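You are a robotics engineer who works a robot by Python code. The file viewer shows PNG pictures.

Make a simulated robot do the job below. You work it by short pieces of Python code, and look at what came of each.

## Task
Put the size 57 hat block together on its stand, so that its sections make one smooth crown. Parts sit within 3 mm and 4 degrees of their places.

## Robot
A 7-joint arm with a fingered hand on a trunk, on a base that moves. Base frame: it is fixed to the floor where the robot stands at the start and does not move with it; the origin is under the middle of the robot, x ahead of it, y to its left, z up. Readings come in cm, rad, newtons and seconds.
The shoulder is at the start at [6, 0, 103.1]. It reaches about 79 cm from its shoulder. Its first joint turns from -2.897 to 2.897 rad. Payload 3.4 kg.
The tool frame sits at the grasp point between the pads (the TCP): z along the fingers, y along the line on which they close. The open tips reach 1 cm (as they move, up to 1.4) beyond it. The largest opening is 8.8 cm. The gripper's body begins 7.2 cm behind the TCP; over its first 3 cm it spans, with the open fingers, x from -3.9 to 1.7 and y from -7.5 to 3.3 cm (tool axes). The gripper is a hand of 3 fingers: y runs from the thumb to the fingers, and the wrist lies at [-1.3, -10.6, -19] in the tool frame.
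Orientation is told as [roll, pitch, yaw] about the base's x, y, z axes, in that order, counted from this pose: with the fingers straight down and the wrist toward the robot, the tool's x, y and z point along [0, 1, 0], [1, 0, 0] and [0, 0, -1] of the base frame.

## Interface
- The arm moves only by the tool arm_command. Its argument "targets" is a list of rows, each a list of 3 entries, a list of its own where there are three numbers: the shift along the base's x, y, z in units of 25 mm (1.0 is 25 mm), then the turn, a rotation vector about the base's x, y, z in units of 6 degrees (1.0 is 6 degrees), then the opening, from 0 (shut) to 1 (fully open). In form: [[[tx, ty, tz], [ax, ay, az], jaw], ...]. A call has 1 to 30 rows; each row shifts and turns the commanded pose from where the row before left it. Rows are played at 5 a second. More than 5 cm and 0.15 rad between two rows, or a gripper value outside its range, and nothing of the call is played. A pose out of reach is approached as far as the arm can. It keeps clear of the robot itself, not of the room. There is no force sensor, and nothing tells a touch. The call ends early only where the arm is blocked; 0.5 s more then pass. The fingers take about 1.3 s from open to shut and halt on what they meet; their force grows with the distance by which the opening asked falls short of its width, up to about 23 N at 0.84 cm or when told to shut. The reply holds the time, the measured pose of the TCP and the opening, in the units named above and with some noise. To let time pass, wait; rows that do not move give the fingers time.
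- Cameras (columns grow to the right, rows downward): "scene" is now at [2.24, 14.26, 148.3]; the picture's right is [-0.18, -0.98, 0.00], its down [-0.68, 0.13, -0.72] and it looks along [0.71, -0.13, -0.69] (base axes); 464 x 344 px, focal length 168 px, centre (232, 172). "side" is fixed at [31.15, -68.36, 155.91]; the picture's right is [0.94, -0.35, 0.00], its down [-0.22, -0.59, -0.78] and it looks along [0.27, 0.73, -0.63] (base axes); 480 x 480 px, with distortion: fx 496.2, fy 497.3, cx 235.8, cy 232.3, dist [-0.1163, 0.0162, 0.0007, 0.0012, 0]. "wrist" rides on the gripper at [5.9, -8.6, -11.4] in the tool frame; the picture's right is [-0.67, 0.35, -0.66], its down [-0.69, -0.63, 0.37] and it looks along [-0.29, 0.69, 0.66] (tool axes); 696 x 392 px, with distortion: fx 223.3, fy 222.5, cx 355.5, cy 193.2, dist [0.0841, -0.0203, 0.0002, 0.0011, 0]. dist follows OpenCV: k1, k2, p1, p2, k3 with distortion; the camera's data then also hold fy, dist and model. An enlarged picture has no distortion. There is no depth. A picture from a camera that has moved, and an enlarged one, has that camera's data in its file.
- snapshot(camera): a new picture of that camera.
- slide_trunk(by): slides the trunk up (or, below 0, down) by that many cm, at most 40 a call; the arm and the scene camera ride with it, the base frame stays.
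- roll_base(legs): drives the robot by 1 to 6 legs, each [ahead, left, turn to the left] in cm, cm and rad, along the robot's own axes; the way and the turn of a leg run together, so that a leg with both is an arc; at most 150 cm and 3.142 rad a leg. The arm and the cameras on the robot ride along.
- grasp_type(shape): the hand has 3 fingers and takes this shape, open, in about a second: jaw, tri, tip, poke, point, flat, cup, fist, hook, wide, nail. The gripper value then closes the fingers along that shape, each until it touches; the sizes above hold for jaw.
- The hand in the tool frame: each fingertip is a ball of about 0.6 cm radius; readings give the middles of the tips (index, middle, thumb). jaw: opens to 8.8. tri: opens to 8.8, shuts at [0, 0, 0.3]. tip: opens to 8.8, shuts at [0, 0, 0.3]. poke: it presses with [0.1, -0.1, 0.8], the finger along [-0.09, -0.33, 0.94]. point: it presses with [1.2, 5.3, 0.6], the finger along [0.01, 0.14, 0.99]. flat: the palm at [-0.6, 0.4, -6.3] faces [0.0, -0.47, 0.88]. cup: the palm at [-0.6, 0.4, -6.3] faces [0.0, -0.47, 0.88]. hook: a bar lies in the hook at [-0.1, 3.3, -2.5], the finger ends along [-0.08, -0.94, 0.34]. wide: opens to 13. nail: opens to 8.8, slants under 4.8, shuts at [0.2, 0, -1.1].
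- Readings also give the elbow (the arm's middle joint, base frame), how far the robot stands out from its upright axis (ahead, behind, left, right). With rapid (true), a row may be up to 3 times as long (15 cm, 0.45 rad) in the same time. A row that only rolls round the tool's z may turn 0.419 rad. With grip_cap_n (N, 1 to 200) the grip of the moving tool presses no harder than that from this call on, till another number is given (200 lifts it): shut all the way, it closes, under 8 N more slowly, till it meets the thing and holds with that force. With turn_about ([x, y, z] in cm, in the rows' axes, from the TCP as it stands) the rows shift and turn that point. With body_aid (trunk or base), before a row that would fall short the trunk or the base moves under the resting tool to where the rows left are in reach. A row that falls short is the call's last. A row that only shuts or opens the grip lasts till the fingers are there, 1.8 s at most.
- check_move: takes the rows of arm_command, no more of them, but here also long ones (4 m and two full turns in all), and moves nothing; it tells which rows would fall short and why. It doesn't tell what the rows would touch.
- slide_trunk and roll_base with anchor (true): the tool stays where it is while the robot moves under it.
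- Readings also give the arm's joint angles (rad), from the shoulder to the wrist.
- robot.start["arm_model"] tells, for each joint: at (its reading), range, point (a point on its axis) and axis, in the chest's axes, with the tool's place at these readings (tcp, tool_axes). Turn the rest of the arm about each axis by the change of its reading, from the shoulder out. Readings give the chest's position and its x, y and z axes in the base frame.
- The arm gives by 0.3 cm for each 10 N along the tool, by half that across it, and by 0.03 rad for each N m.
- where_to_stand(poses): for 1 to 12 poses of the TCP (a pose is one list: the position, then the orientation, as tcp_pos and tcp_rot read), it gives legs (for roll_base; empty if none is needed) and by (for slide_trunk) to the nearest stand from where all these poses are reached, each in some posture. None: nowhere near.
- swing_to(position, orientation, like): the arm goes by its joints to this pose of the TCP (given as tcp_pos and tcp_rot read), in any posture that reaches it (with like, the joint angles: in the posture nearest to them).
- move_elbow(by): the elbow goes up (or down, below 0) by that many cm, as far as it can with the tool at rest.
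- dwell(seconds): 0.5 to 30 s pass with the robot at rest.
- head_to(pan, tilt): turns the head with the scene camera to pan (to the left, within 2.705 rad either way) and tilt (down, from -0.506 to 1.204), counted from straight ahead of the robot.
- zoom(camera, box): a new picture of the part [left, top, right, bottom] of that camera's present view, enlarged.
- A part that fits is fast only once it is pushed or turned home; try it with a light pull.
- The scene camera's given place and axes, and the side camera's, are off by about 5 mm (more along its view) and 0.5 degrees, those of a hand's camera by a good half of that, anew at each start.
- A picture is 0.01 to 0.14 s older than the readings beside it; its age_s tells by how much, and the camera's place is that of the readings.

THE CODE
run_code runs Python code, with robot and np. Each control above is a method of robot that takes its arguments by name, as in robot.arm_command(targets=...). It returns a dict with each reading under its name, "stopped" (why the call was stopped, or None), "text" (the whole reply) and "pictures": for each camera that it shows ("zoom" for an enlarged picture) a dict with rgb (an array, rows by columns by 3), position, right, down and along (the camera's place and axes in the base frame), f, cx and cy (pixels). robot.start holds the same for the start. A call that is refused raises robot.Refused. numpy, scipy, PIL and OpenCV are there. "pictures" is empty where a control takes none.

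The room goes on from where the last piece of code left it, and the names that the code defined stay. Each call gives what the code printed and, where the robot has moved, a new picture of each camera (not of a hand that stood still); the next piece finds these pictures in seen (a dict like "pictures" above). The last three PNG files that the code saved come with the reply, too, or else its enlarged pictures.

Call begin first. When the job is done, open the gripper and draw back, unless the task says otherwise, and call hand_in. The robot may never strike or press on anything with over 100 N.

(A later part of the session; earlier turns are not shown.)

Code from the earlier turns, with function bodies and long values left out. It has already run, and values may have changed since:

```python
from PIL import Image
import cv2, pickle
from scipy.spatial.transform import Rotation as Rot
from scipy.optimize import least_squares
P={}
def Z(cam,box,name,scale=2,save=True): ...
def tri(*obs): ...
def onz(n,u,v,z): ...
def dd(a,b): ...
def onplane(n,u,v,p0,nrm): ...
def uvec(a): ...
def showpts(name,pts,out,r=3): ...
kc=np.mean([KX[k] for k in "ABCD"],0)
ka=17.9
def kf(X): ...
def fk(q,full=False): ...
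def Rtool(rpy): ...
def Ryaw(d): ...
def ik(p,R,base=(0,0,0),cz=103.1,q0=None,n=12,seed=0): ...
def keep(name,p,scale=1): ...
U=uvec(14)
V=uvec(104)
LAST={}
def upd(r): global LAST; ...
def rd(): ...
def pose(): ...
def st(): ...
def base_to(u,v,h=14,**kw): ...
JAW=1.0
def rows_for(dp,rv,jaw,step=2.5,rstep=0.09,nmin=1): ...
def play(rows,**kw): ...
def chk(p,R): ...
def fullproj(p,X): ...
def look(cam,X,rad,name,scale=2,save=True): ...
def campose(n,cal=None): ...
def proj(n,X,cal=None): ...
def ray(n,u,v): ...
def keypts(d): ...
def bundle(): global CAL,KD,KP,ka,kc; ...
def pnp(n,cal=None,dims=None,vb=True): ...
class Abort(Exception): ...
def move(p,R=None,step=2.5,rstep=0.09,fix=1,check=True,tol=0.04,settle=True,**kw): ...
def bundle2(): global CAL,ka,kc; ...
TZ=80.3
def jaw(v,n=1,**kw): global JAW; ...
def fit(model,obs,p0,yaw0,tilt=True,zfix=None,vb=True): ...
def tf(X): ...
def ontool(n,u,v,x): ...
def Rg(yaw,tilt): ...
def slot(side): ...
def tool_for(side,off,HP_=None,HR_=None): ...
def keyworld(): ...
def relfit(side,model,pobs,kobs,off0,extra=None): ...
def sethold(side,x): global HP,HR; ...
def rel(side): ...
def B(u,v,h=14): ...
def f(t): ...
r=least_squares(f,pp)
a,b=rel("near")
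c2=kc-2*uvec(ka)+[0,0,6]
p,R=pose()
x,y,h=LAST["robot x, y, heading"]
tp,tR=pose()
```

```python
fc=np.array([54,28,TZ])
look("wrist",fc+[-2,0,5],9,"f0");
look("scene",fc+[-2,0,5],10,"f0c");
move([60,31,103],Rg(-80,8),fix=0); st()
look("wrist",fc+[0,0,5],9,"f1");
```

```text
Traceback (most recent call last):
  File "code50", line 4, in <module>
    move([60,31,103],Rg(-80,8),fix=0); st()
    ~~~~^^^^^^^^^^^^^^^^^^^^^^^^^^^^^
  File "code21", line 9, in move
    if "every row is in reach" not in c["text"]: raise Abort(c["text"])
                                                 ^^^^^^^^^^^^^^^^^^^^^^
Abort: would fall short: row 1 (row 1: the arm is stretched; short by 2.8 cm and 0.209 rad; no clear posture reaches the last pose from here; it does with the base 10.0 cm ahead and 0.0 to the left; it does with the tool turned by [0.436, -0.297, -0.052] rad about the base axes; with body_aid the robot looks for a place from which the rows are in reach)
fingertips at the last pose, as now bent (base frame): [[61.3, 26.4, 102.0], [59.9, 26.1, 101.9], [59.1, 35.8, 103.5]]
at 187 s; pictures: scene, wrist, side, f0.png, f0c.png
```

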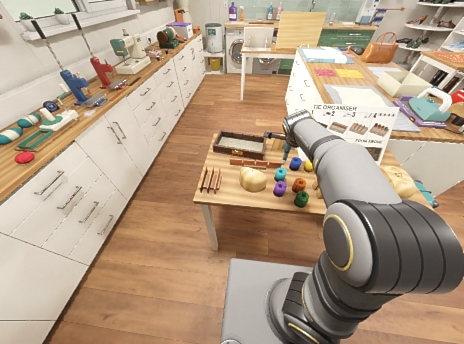

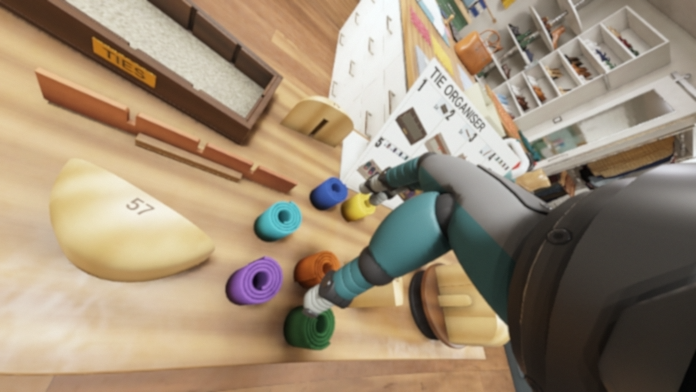

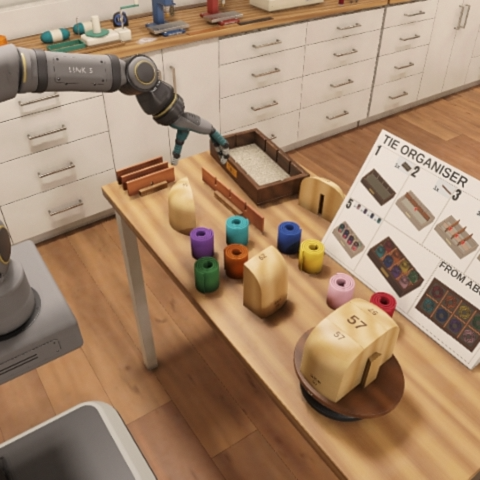

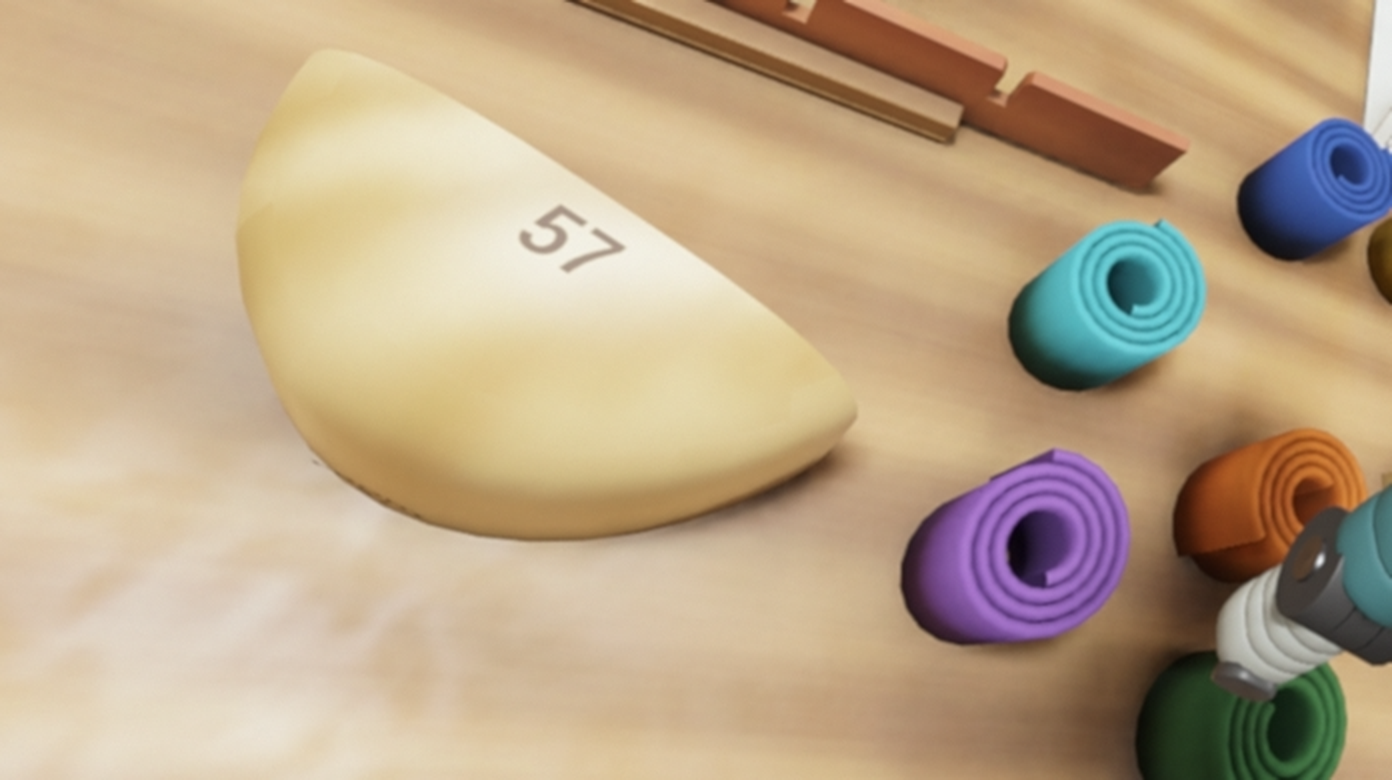

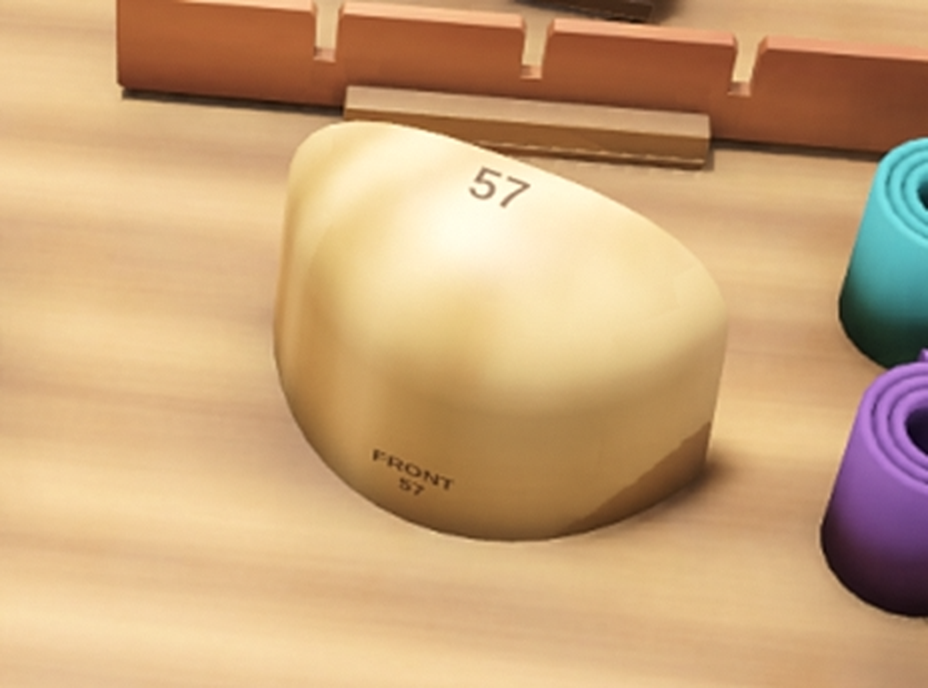

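```python
from scipy.spatial import ConvexHull
from scipy.interpolate import PchipInterpolator
from scipy.ndimage import map_coordinates, gaussian_filter
PZ=np.array([0,3.21,5.47,6.8,7.75,8.53,9.13,9.79,10.1,10.2]); PY=np.array([7.0,6.93,6.83,6.7,6.45,6.0,5.4,4.15,2.85,0.0])
def dome(a=9.5,n=2.0):
    b=7.0/(1-(4/a)**n)**(1/n); s=((PY/b)**n+(4/a)**n)**(1/n)
    t=np.arange(len(PZ)); tt=np.linspace(0,t[-1],37); zz=PchipInterpolator(t,PZ)(tt); ss=PchipInterpolator(t,s)(tt)
    pts=[]
    for z,s_ in zip(zz,ss):
        th=np.arccos(min(1,(4/(a*s_))**(n/2)))
        for q in np.linspace(-th,th,41): pts.append((a*s_*np.cos(q)**(2/n)-4,b*s_*np.sign(q)*abs(np.sin(q))**(2/n),z))
    return np.array(pts)
def silres(n,X,uv):
    q=proj(n,X); H=ConvexHull(q); E=H.equations
    return (np.array(uv,float)@E[:,:2].T+E[:,2]).max(1)
def refine(n,uv,X,rng=6):
    p=P[n]; s=p["scale"]; im=gaussian_filter(p["rgb"].astype(float),(0.7,0.7,0))
    q=proj(n,X); E=ConvexHull(q).equations; out=[]
    for u in np.array(uv,float):
        nn=E[np.argmax(E[:,:2]@u+E[:,2]),:2]; tn=np.array([-nn[1],nn[0]]); ts=np.arange(-rng,rng+.1,0.5)
        pr=0
        for k in (-4,-2,0,2,4):
            xy=(u+ts[:,None]*nn+k*tn+0.5)/s-0.5
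            pr=pr+np.stack([map_coordinates(im[:,:,c],[xy[:,1],xy[:,0]],order=1,mode="nearest") for c in range(3)],1)
        g=np.linalg.norm(np.gradient(pr,axis=0),axis=1); out.append(u+ts[np.argmax(g)]*nn)
    return np.array(out)
SIL={"f0":[(327,48),(380,64),(440,95),(500,130),(600,196),(700,262),(780,323),(840,379),(858,412),(828,454),(760,491),(680,520),(600,537),(540,541),(470,534),(410,515),(350,483),(300,436),(265,370),(243,300),(237,230),(248,165),(275,108),(305,64)],
"f0c":[(365,121),(420,132),(500,155),(580,183),(650,220),(700,260),(726,305),(720,370),(707,470),(650,507),(580,532),(510,541),(440,531),(380,505),(320,456),(285,400),(274,340),(282,240),(290,170),(310,133)],
"s2_side":[(499,408),(450,428),(400,472),(360,530),(338,600),(340,700),(346,800),(380,858),(450,900),(520,920),(582,830),(575,720),(560,600),(540,510),(518,440)]}
names=list(SIL)
def world(x): return Rot.from_euler("z",x[3]).apply(dome(x[4],x[5]))+x[:3]
def f(x,vb=False):
    X=world(x); res=[]
    for i,n in enumerate(names):
        nu=x[6+3*i:9+3*i]; dist=np.linalg.norm(x[:3]-P[n]["position"])
        e=silres(n,X+nu,SIL[n])*dist/P[n]["f"]/P[n]["scale"]
        if vb: print(n,e.round(2),nu)
        res+=[e/0.04,nu/(0.15 if P[n]["cam"]=="wrist" else 0.4)]
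    res.append([(x[2]-TZ)/0.1])
    return np.concatenate(res)
r=least_squares(f,np.r_[54,28,TZ,np.radians(172),9.5,2.0,np.zeros(9)],loss="soft_l1")
for n in names: SIL[n]=refine(n,SIL[n],world(r.x))
r=least_squares(f,r.x,loss="soft_l1"); f(r.x,True); print(r.x[:3],np.degrees(r.x[3]),r.x[4:6])
FX_=r.x.copy()
```

```text
code51:6: RuntimeWarning: invalid value encountered in scalar power
  b=7.0/(1-(4/a)**n)**(1/n); s=((PY/b)**n+(4/a)**n)**(1/n)
Traceback (most recent call last):
  File "code51", line 41, in <module>
    r=least_squares(f,np.r_[54,28,TZ,np.radians(172),9.5,2.0,np.zeros(9)],loss="soft_l1")
  File "code51", line 33, in f
    X=world(x); res=[]
  File "code51", line 31, in world
    def world(x): return Rot.from_euler("z",x[3]).apply(dome(x[4],x[5]))+x[:3]
                                                        ~~~~^^^^^^^^^^^
  File "code51", line 7, in dome
    t=np.arange(len(PZ)); tt=np.linspace(0,t[-1],37); zz=PchipInterpolator(t,PZ)(tt); ss=PchipInterpolator(t,s)(tt)
                                                                                         ~~~~~~~~~~~~~~~~~^^^^^
ValueError: `y` must contain only finite values.
at 187 s; pictures: none, as the robot has not moved
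```

```python
lb=np.r_[40,15,75,2,8.5,1.7,-2*np.ones(9)]; ub=np.r_[70,40,85,4,11.5,2.6,2*np.ones(9)]
r=least_squares(f,np.r_[54,28,TZ,np.radians(172),9.5,2.0,np.zeros(9)],bounds=(lb,ub),x_scale=np.r_[1,1,1,.1,1,.2,np.ones(9)*.3])
print(r.x[:3],np.degrees(r.x[3]),r.x[4:6])
for n in names: SIL[n]=refine(n,SIL[n],world(r.x))
r=least_squares(f,r.x,loss="soft_l1",bounds=(lb,ub)); f(r.x,True); print(r.x[:3],np.degrees(r.x[3]),r.x[4:6])
FX_=r.x.copy()
```

```text
[54.84 27.86 80.45] 173.25720541159012 [9.59 2.01]
f0 [-0.05  0.01 -0.    0.01  0.06  0.03 -0.02 -0.06 -0.01  0.04 -0.17  0.05  0.01  0.    0.    0.    0.    0.04 -0.07 -0.03  0.02 -0.01  0.01  0.03] [0.04 0.04 0.11]
f0c [-0.02  0.    0.05  0.03 -0.03 -0.04 -0.01  0.01  0.34  0.02 -0.   -0.02 -0.   -0.   -0.01  0.01  0.04 -0.02  0.05 -0.  ] [-0.54  0.14  0.54]
s2_side [ 0.02  0.02 -0.01 -0.    0.04 -0.01  0.03 -0.01  0.    0.03  0.19 -0.   -0.01  0.    0.  ] [ 0.1  -0.92  0.66]
[54.9  27.92 80.47] 173.3397808403359 [9.63 2.02]
at 187 s; pictures: none, as the robot has not moved
```

```python
DOME=dome(9.62,2.0)
fc=np.array([54.93,27.95,TZ+0.1]); fa=173.3
gf=fc+2.6*uvec(fa)+[0,0,7.7]
move(gf+[0,0,8],Rg(fa-180,-6),fix=0); st()
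look("wrist",fc+[-2,0,5],9,"f2");
move(gf,Rg(fa-180,-6),step=0.8); st()
jaw(0.52)
look("side",fc+[-2,0,7],8,"f3s");look("wrist",fc+[-2,0,5],9,"f3");
```

```text
err [ 0.12  0.06 -0.15] [ 0.05 -0.05  0.07]
tcp [52.23, 28.19, 96.25] rot deg [-0.06 -5.96 -6.76] w 8.23 q [-1.293, 0.38, -0.983, 1.888, -0.417, 0.524, 1.119] elbow [13.75, 15.32, 126.66] base [4.78, 2.8, 0.259] cz 102.87
  fix [-0.14 -0.23  0.02] [ 0.05 -0.05  0.07]
err [ 0.17  0.13 -0.04] [ 0.05 -0.05  0.07]
tcp [52.18, 28.12, 88.14] rot deg [-0.06 -5.96 -6.76] w 8.23 q [-1.225, 0.595, -0.918, 1.96, -0.356, 0.298, 1.215] elbow [15.17, 20.11, 123.16] base [4.78, 2.8, 0.259] cz 102.87
jaw 0.52 w 6.79 [[0.45, 3.94, 0.31], [-0.98, 3.95, 0.44], [0.03, -4.02, 0.24]]
at 195 s; pictures: scene, wrist, side, f2.png, f3s.png, f3.png
```

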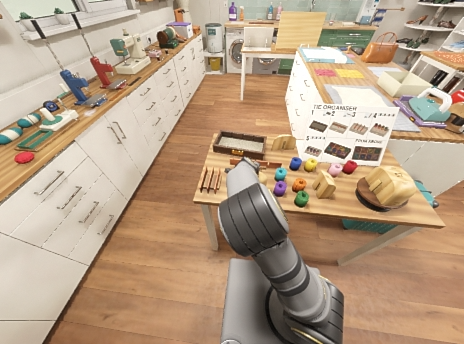

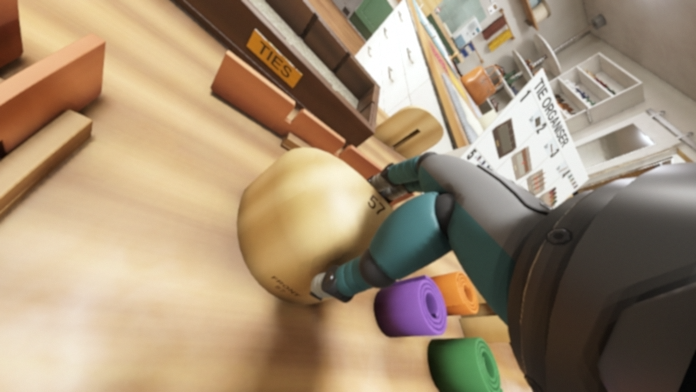

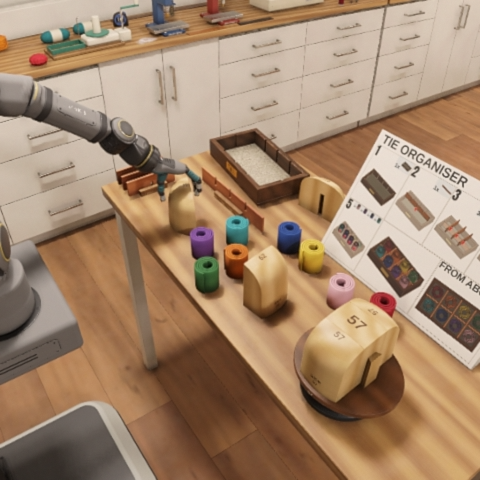

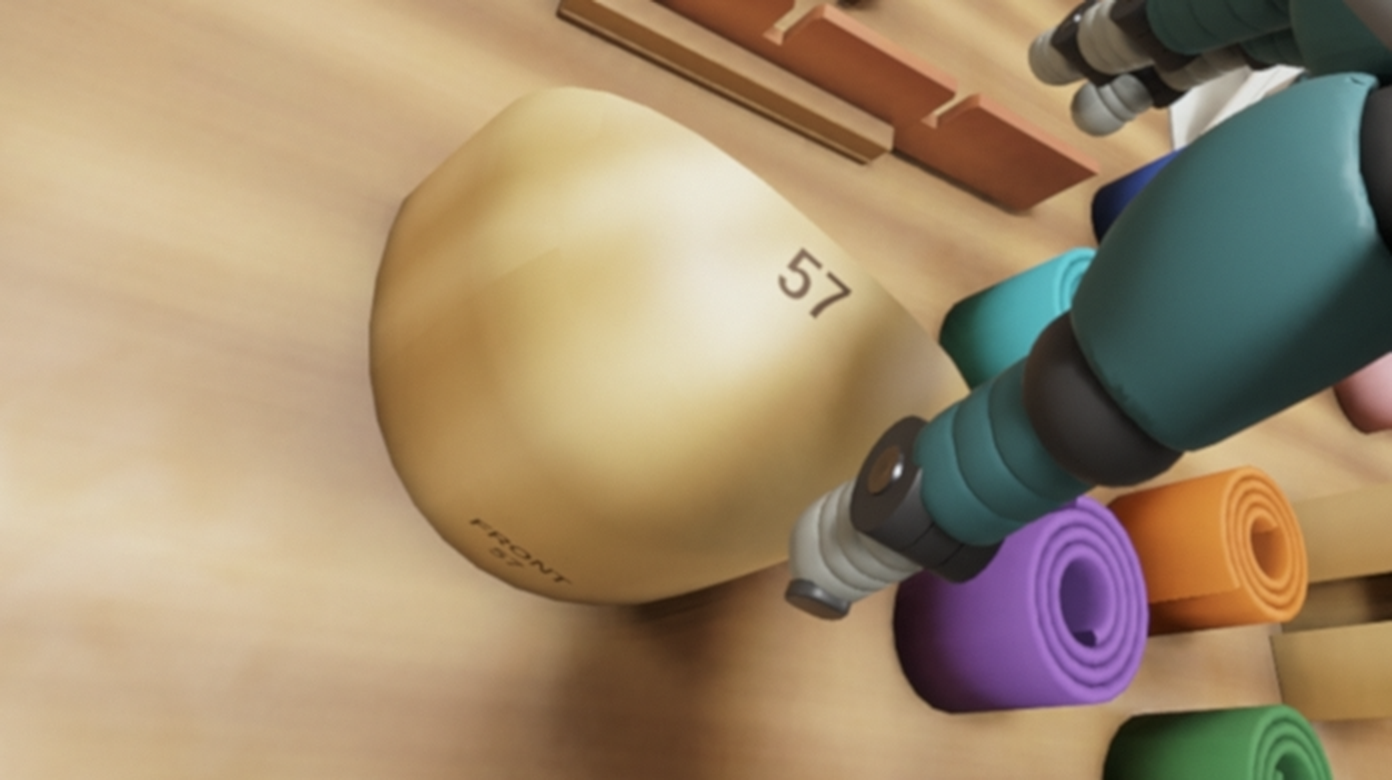

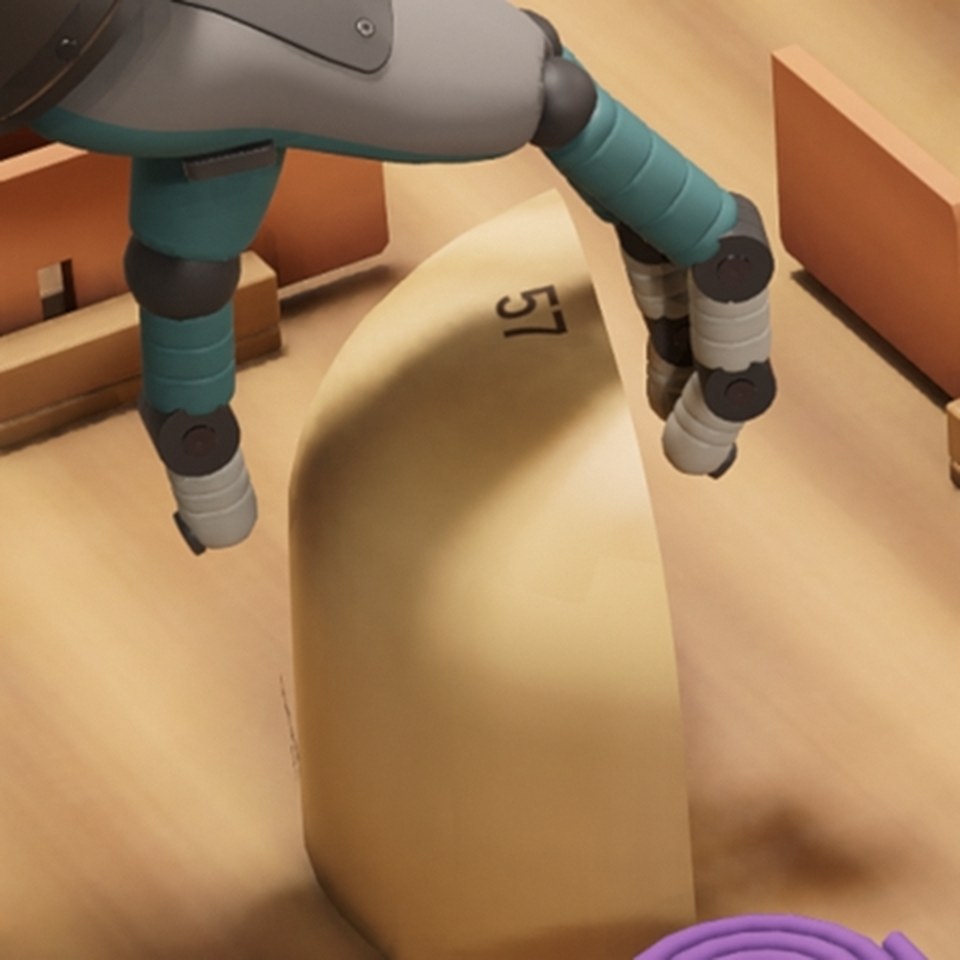

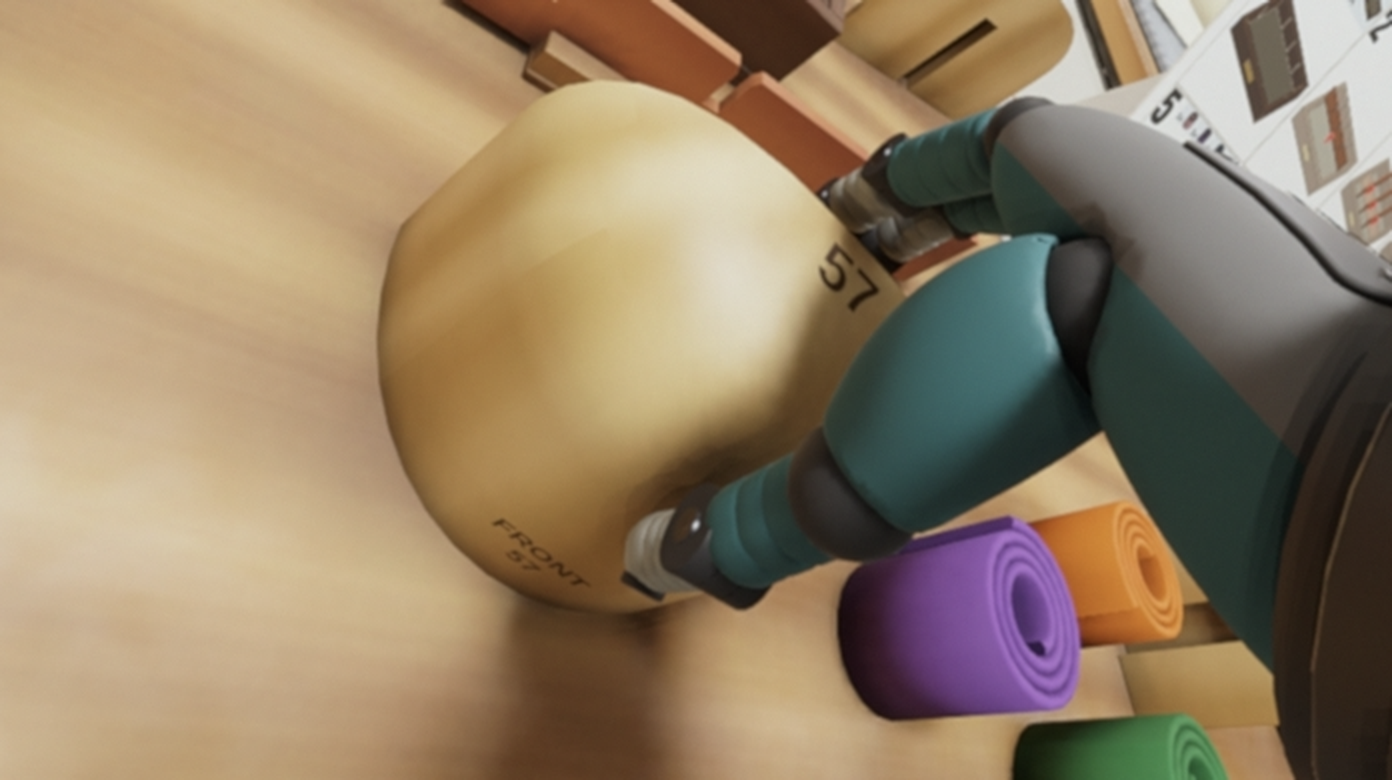

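```python
def silfit(sil,p0,yaw0,tilt=False,model=None,pts=None,PM=None):
    model=DOME if model is None else model; sil=dict(sil)
    def T(x): return x[:3],(Rot.from_euler("z",x[3])*Rot.from_rotvec([x[4],x[5],0])).as_matrix()
    def W(x): p,R=T(x); return model@R.T+p
    def f(x,vb=False):
        X=W(x); res=[]
        for n in sil:
            dist=np.linalg.norm(x[:3]+[0,0,5]-P[n]["position"]); e=silres(n,X,sil[n])*dist/P[n]["f"]/P[n]["scale"]; res.append(e/0.03)
            if vb: print(n,e.round(2))
        res.append(x[4:6]*(10 if tilt else 3000)); return np.concatenate(res)
    r=least_squares(f,np.r_[p0,np.radians(yaw0),0,0],x_scale=[1,1,1,.1,.1,.1])
    for n in sil: sil[n]=refine(n,sil[n],W(r.x),rng=4)
    r=least_squares(f,r.x,loss="soft_l1",x_scale=[1,1,1,.1,.1,.1]); f(r.x,True)
    print("silfit",r.x[:3],np.degrees(r.x[3:])); return T(r.x)
pp,pR=silfit({"f2":[(570,87),(640,103),(700,140),(780,198),(860,267),(930,338),(760,569),(680,592),(600,603),(530,592),(470,560),(420,511),(385,440),(370,350),(378,280),(403,204),(450,160),(510,106)]},fc,fa)
pp,pR=silfit({"f3":[(600,81),(660,91),(720,118),(780,165),(680,601),(600,612),(530,598),(470,560),(420,500),(390,420),(378,350),(383,290),(401,225),(450,176),(520,113),(560,88)]},fc,fa)
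tp,tR=pose(); print("tcp in piece frame",pR.T@(tp-pp)); q=P["f3"]; print(q["R"].T@(q["position"]-q["tcp"]))
for t in LAST["fingertips"]: print(pR.T@(tp+tR@np.array(t)-pp))
```

```text
f2 [-0.   -0.01 -0.    0.02 -0.01 -0.02  0.06  0.07 -0.12 -0.   -0.01 -0.01 -0.03  0.01  0.01  0.01  0.    0.02]
silfit [54.88 28.24 80.45] [173.5  -0.    0. ]
f3 [-0.   -0.01 -0.01  0.    0.06 -0.08  0.04 -0.01 -0.02 -0.    0.   -0.01  0.01  0.01 -0.    0.02]
silfit [54.76 28.22 80.41] [174.07   0.     0.  ]
tcp in piece frame [2.55 0.36 7.73]
[  6.03  -8.57 -11.25]
[-1.41 -0.03  7.83]
[-1.41  1.4   7.7 ]
[6.52 0.27 7.07]
at 195 s; pictures: none, as the robot has not moved
```

```python
tp,tR=pose()
move(tp+0.33*uvec(fa-90),Rg(173.7-180,-6),step=0.15,fix=0); st()
jaw(0.15,grip_cap_n=5); jaw(0.0,grip_cap_n=18); st()
look("side",fc+[-2,0,7],8,"f4s")
p,R=pose(); move(p+[0,0,1.5],R,step=0.3,fix=0); st(); print(LAST["fingertips"])
upd(robot.dwell(seconds=2)); print(LAST["gripper_width"],LAST["fingertips"])
look("side",fc+[-2,0,7],8,"f5s");look("wrist",fc+[-2,0,6.5],9,"f5");
```

```text
err [-0.05  0.08  0.08] [ 0.16 -0.12 -0.04]
tcp [52.28, 28.37, 88.06] rot deg [-0.17 -5.9  -6.25] w 6.79 q [-1.218, 0.597, -0.909, 1.951, -0.356, 0.298, 1.206] elbow [15.54, 20.2, 123.47] base [4.78, 2.8, 0.259] cz 102.87
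jaw 0.15 w 4.85 [[0.47, 2.81, 0.43], [-0.92, 2.92, 0.36], [0.05, -3.15, 0.33]]
jaw 0.0 w 4.37 [[0.5, 2.8, 0.22], [-1.01, 2.89, 0.32], [0.01, -3.1, 0.3]]
tcp [52.25, 28.38, 88.06] rot deg [-0.11 -5.84 -6.3 ] w 4.37 q [-1.213, 0.593, -0.904, 1.95, -0.354, 0.302, 1.203] elbow [15.06, 20.3, 123.45] base [4.78, 2.8, 0.259] cz 102.87
err [-0.21 -0.04 -0.05] [-0.04  0.18  0.11]
tcp [52.46, 28.42, 89.61] rot deg [-0.06 -6.02 -6.42] w 4.36 q [-1.225, 0.557, -0.918, 1.943, -0.363, 0.335, 1.185] elbow [14.93, 19.31, 124.01] base [4.78, 2.8, 0.259] cz 102.87
[[0.5, 2.63, 0.29], [-1.01, 2.89, 0.32], [0.01, -3.1, 0.3]]
4.36 [[0.5, 2.63, 0.29], [-1.01, 2.89, 0.32], [0.01, -3.1, 0.3]]
at 203 s; pictures: scene, wrist, side, f4s.png, f5s.png, f5.png
```

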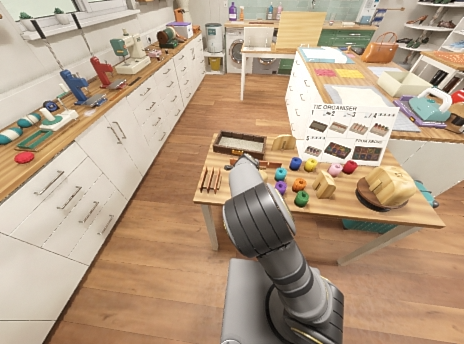

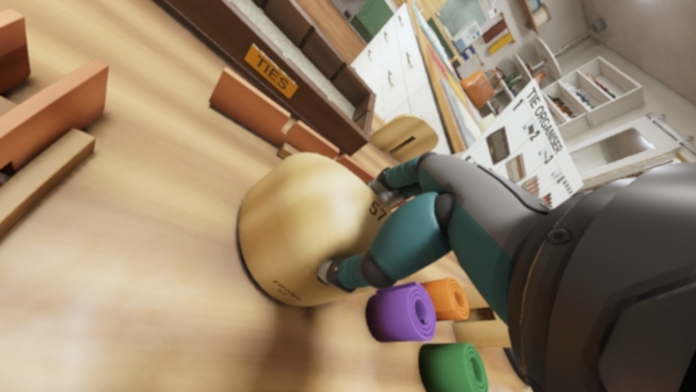

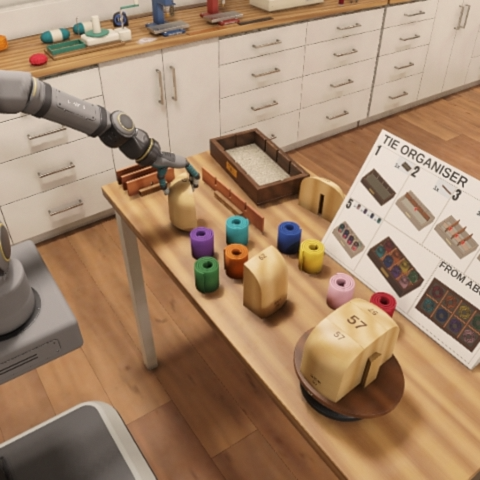

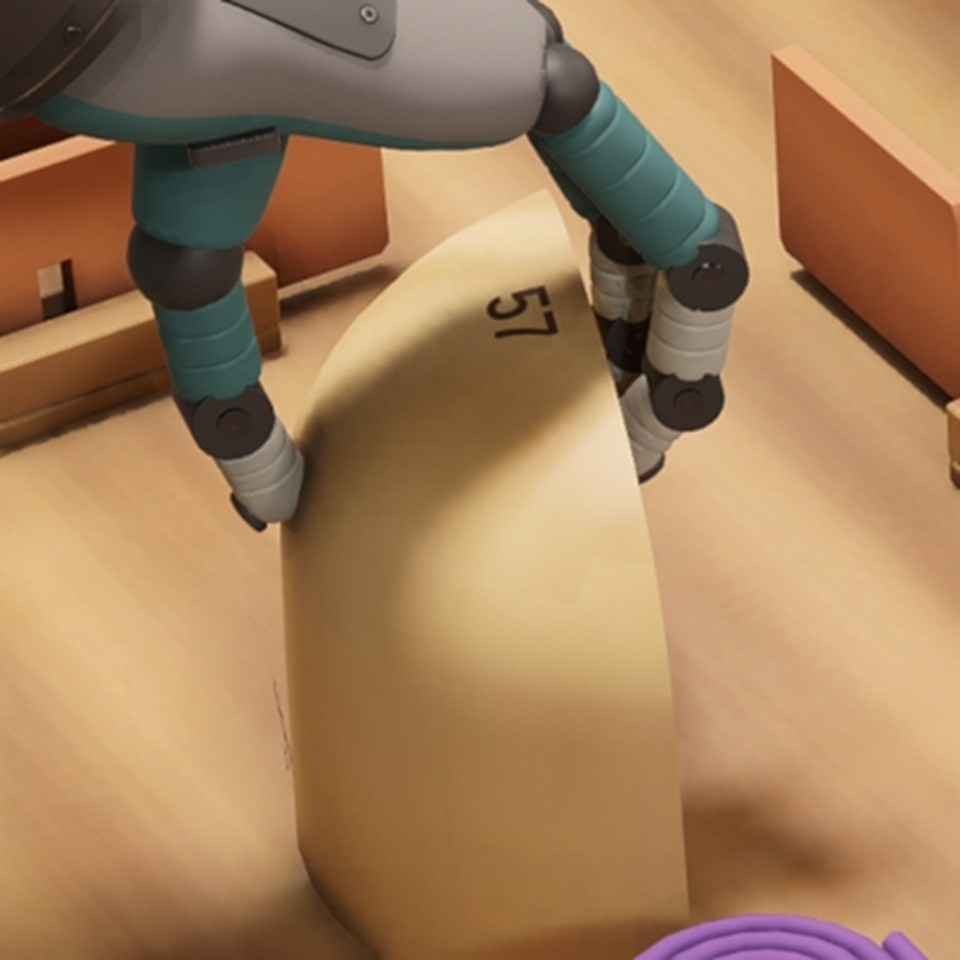

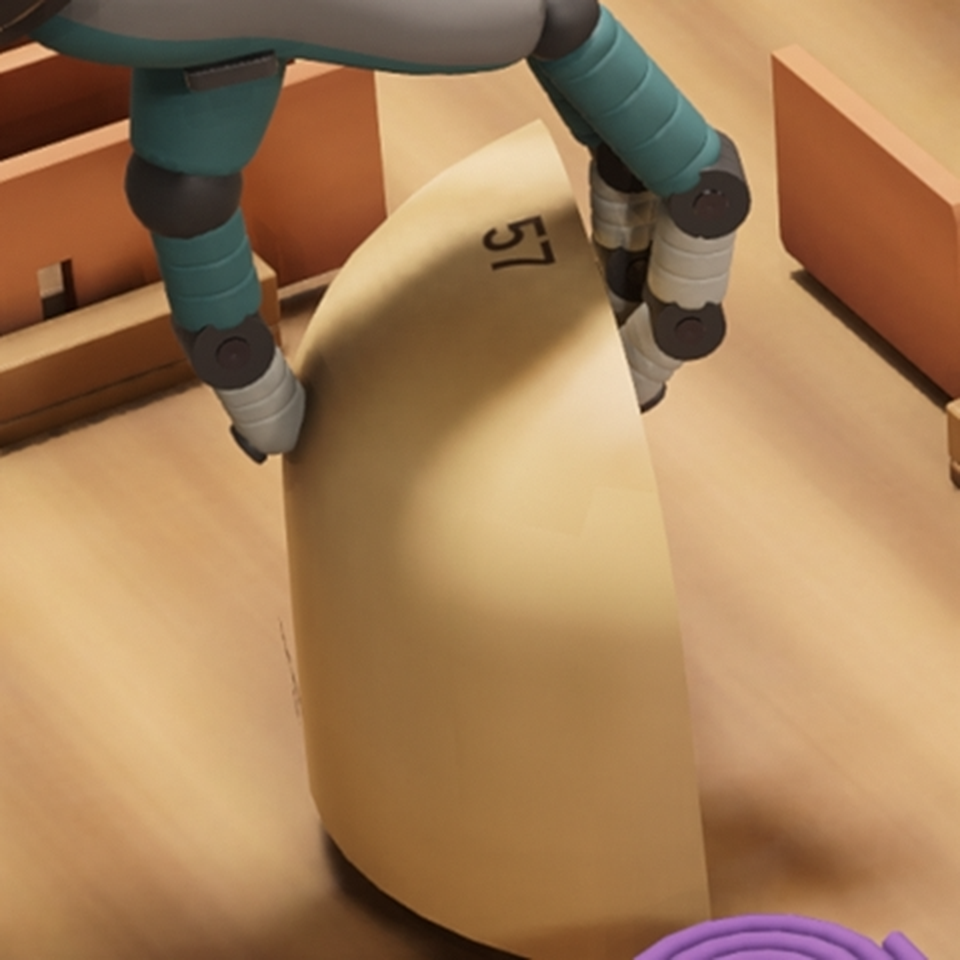

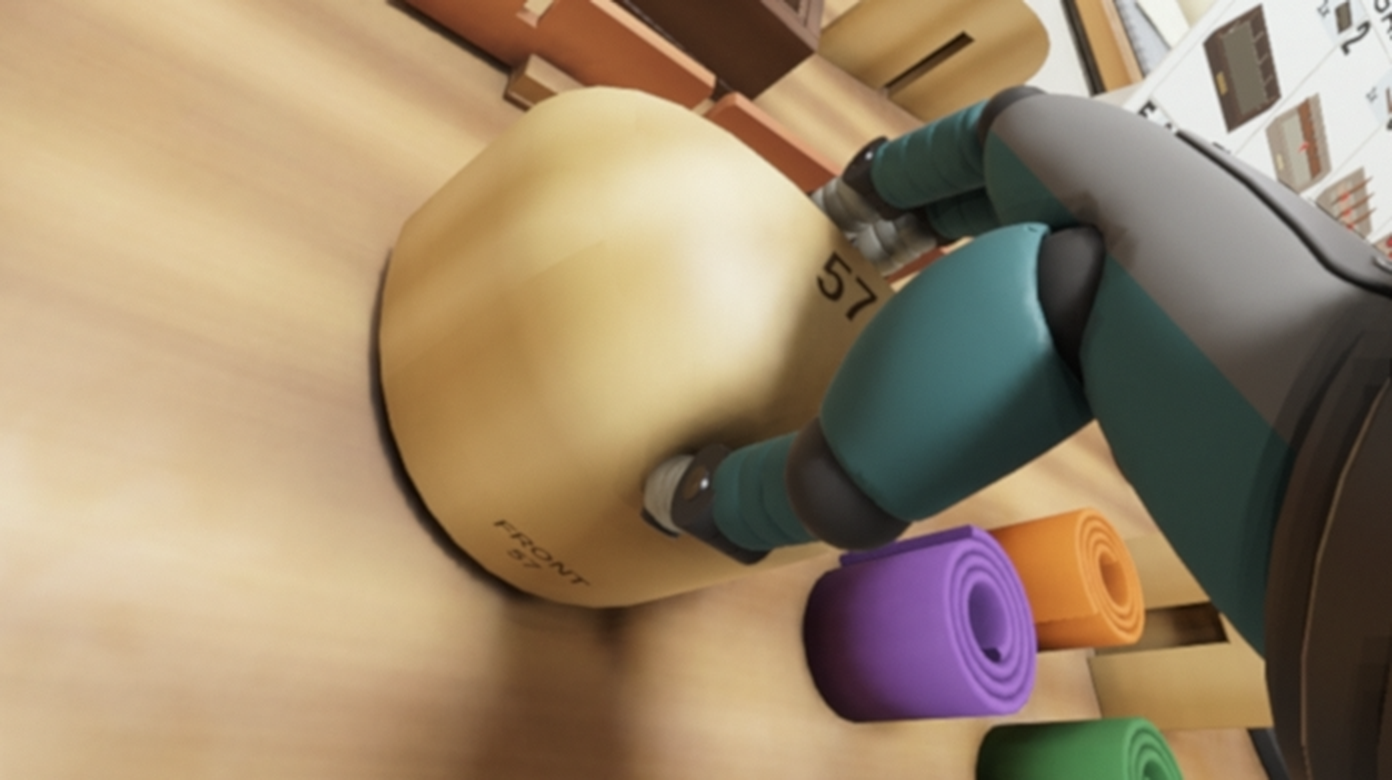

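```python
def shift(n1,n2,box):
    a=cv2.cvtColor(P[n1]["rgb"],cv2.COLOR_RGB2GRAY).astype(np.float32); b=cv2.cvtColor(P[n2]["rgb"],cv2.COLOR_RGB2GRAY).astype(np.float32)
    l,t,r_,bt=[v//2 for v in box]; m=cv2.matchTemplate(b,a[t:bt,l:r_],cv2.TM_CCOEFF_NORMED); _,mx,_,loc=cv2.minMaxLoc(m)
    return (loc[0]-l)*2,(loc[1]-t)*2,round(mx,3)
upd(robot.dwell(seconds=12)); print(LAST["gripper_width"],LAST["fingertips"])
look("side",fc+[-2,0,7],8,"f6s",save=False)
print(shift("f5s","f6s",(470,200,560,285)))
```

```text
4.28 [[0.45, 2.75, 0.23], [-0.82, 2.84, 0.31], [0.01, -3.1, 0.3]]
(0, 2, 0.994)
at 215 s; pictures: scene, wrist, side, 373_zoom.png
```

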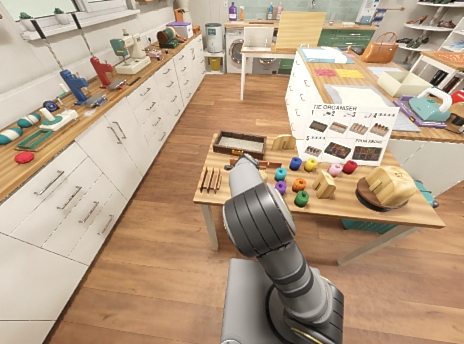

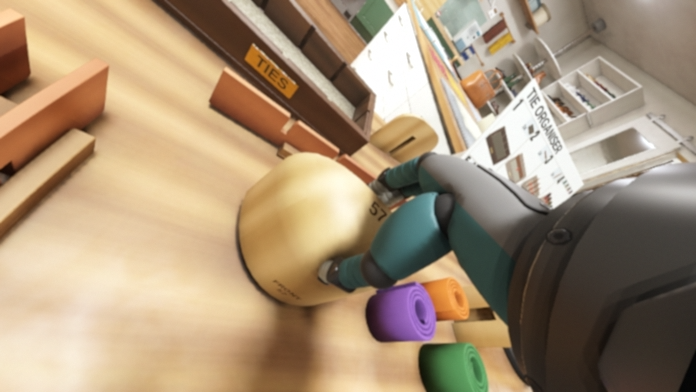

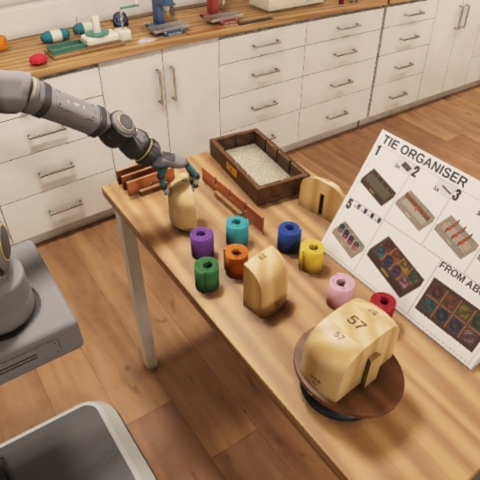

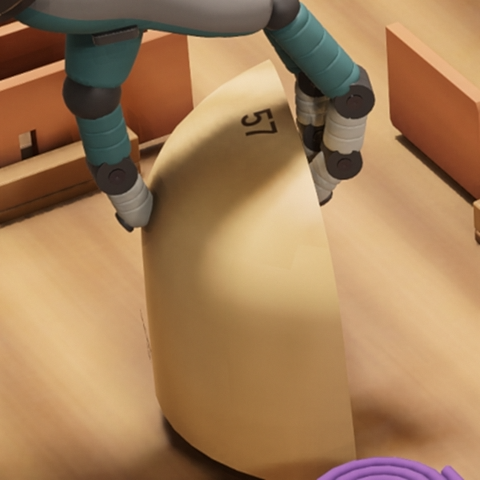

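```python
p,R=pose(); Rf=R
move([p[0],p[1],106],R,step=1.2,fix=0)
move(58*U-12*V+[0,0,106],Rg(20,-6),step=1.5,rstep=0.05,fix=0); st()
base_to(10,-40,anchor=True); st(); print(LAST["fingertips"])
upd(robot.head_to(pan=0.0,tilt=0.85))
```

```text
err [ 0.16 -0.09  0.11] [-0.06  0.01 -0.01]
err [ 0.07 -0.03 -0.04] [-0.11 -0.02 -0.29]
tcp [59.11, 2.42, 106.04] rot deg [ 0.11 -6.02 20.28] w 0.0 q [-0.52, 0.258, -1.117, 1.689, 0.892, 0.855, -1.051] elbow [18.84, 7.55, 127.66] base [4.78, 2.8, 0.259] cz 102.79
base u,v,h 9.889404996625963 -40.27891965796388 14.78231111437524
tcp [59.15, 2.14, 106.06] rot deg [ 0.   -6.02 20.28] w 0.0 q [-1.089, 0.194, -0.442, 1.63, -0.459, 0.738, 0.833] elbow [28.89, -27.67, 127.6] base [19.34, -36.69, 0.258] cz 102.79
[[0.53, -0.15, 0.22], [-1.08, 0.33, 0.35], [-0.3, 0.22, 0.12]]
at 237 s; pictures: scene, wrist, side
```

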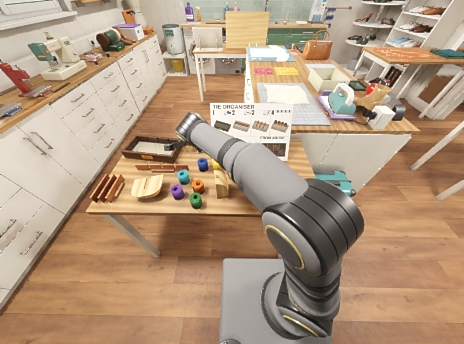

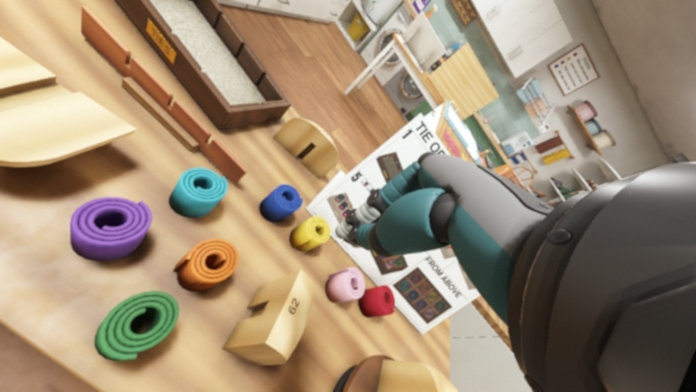

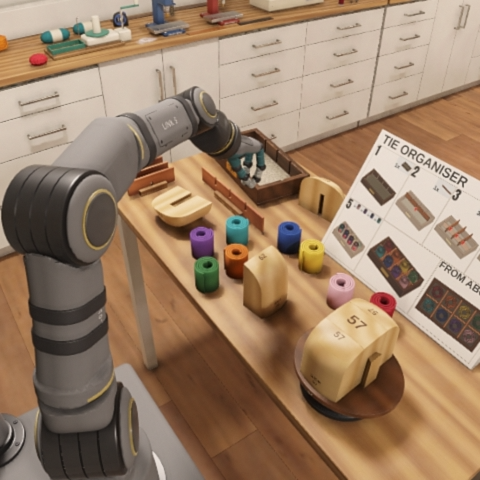

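```python
jaw(0.66)
look("side",[50,28,84],11,"d1s");look("scene",[50,28,84],12,"d1c");
p=Z("side",[0,0,480,480],"w_side2",scale=2,save=False)
a=P["w_side"]["rgb"].astype(int); b=P["w_side2"]["rgb"].astype(int)
d=np.clip(np.abs(a-b)*3,0,255).astype(np.uint8)
Image.fromarray(d[100:440,90:430]).resize((1020,1020)).save("diff.png")
```

```text
jaw 0.66 w 8.65 [[0.51, 4.83, 0.25], [-0.91, 4.87, 0.21], [-0.02, -4.9, 0.15]]
at 240 s; pictures: scene, wrist, side, d1s.png, d1c.png, diff.png
```

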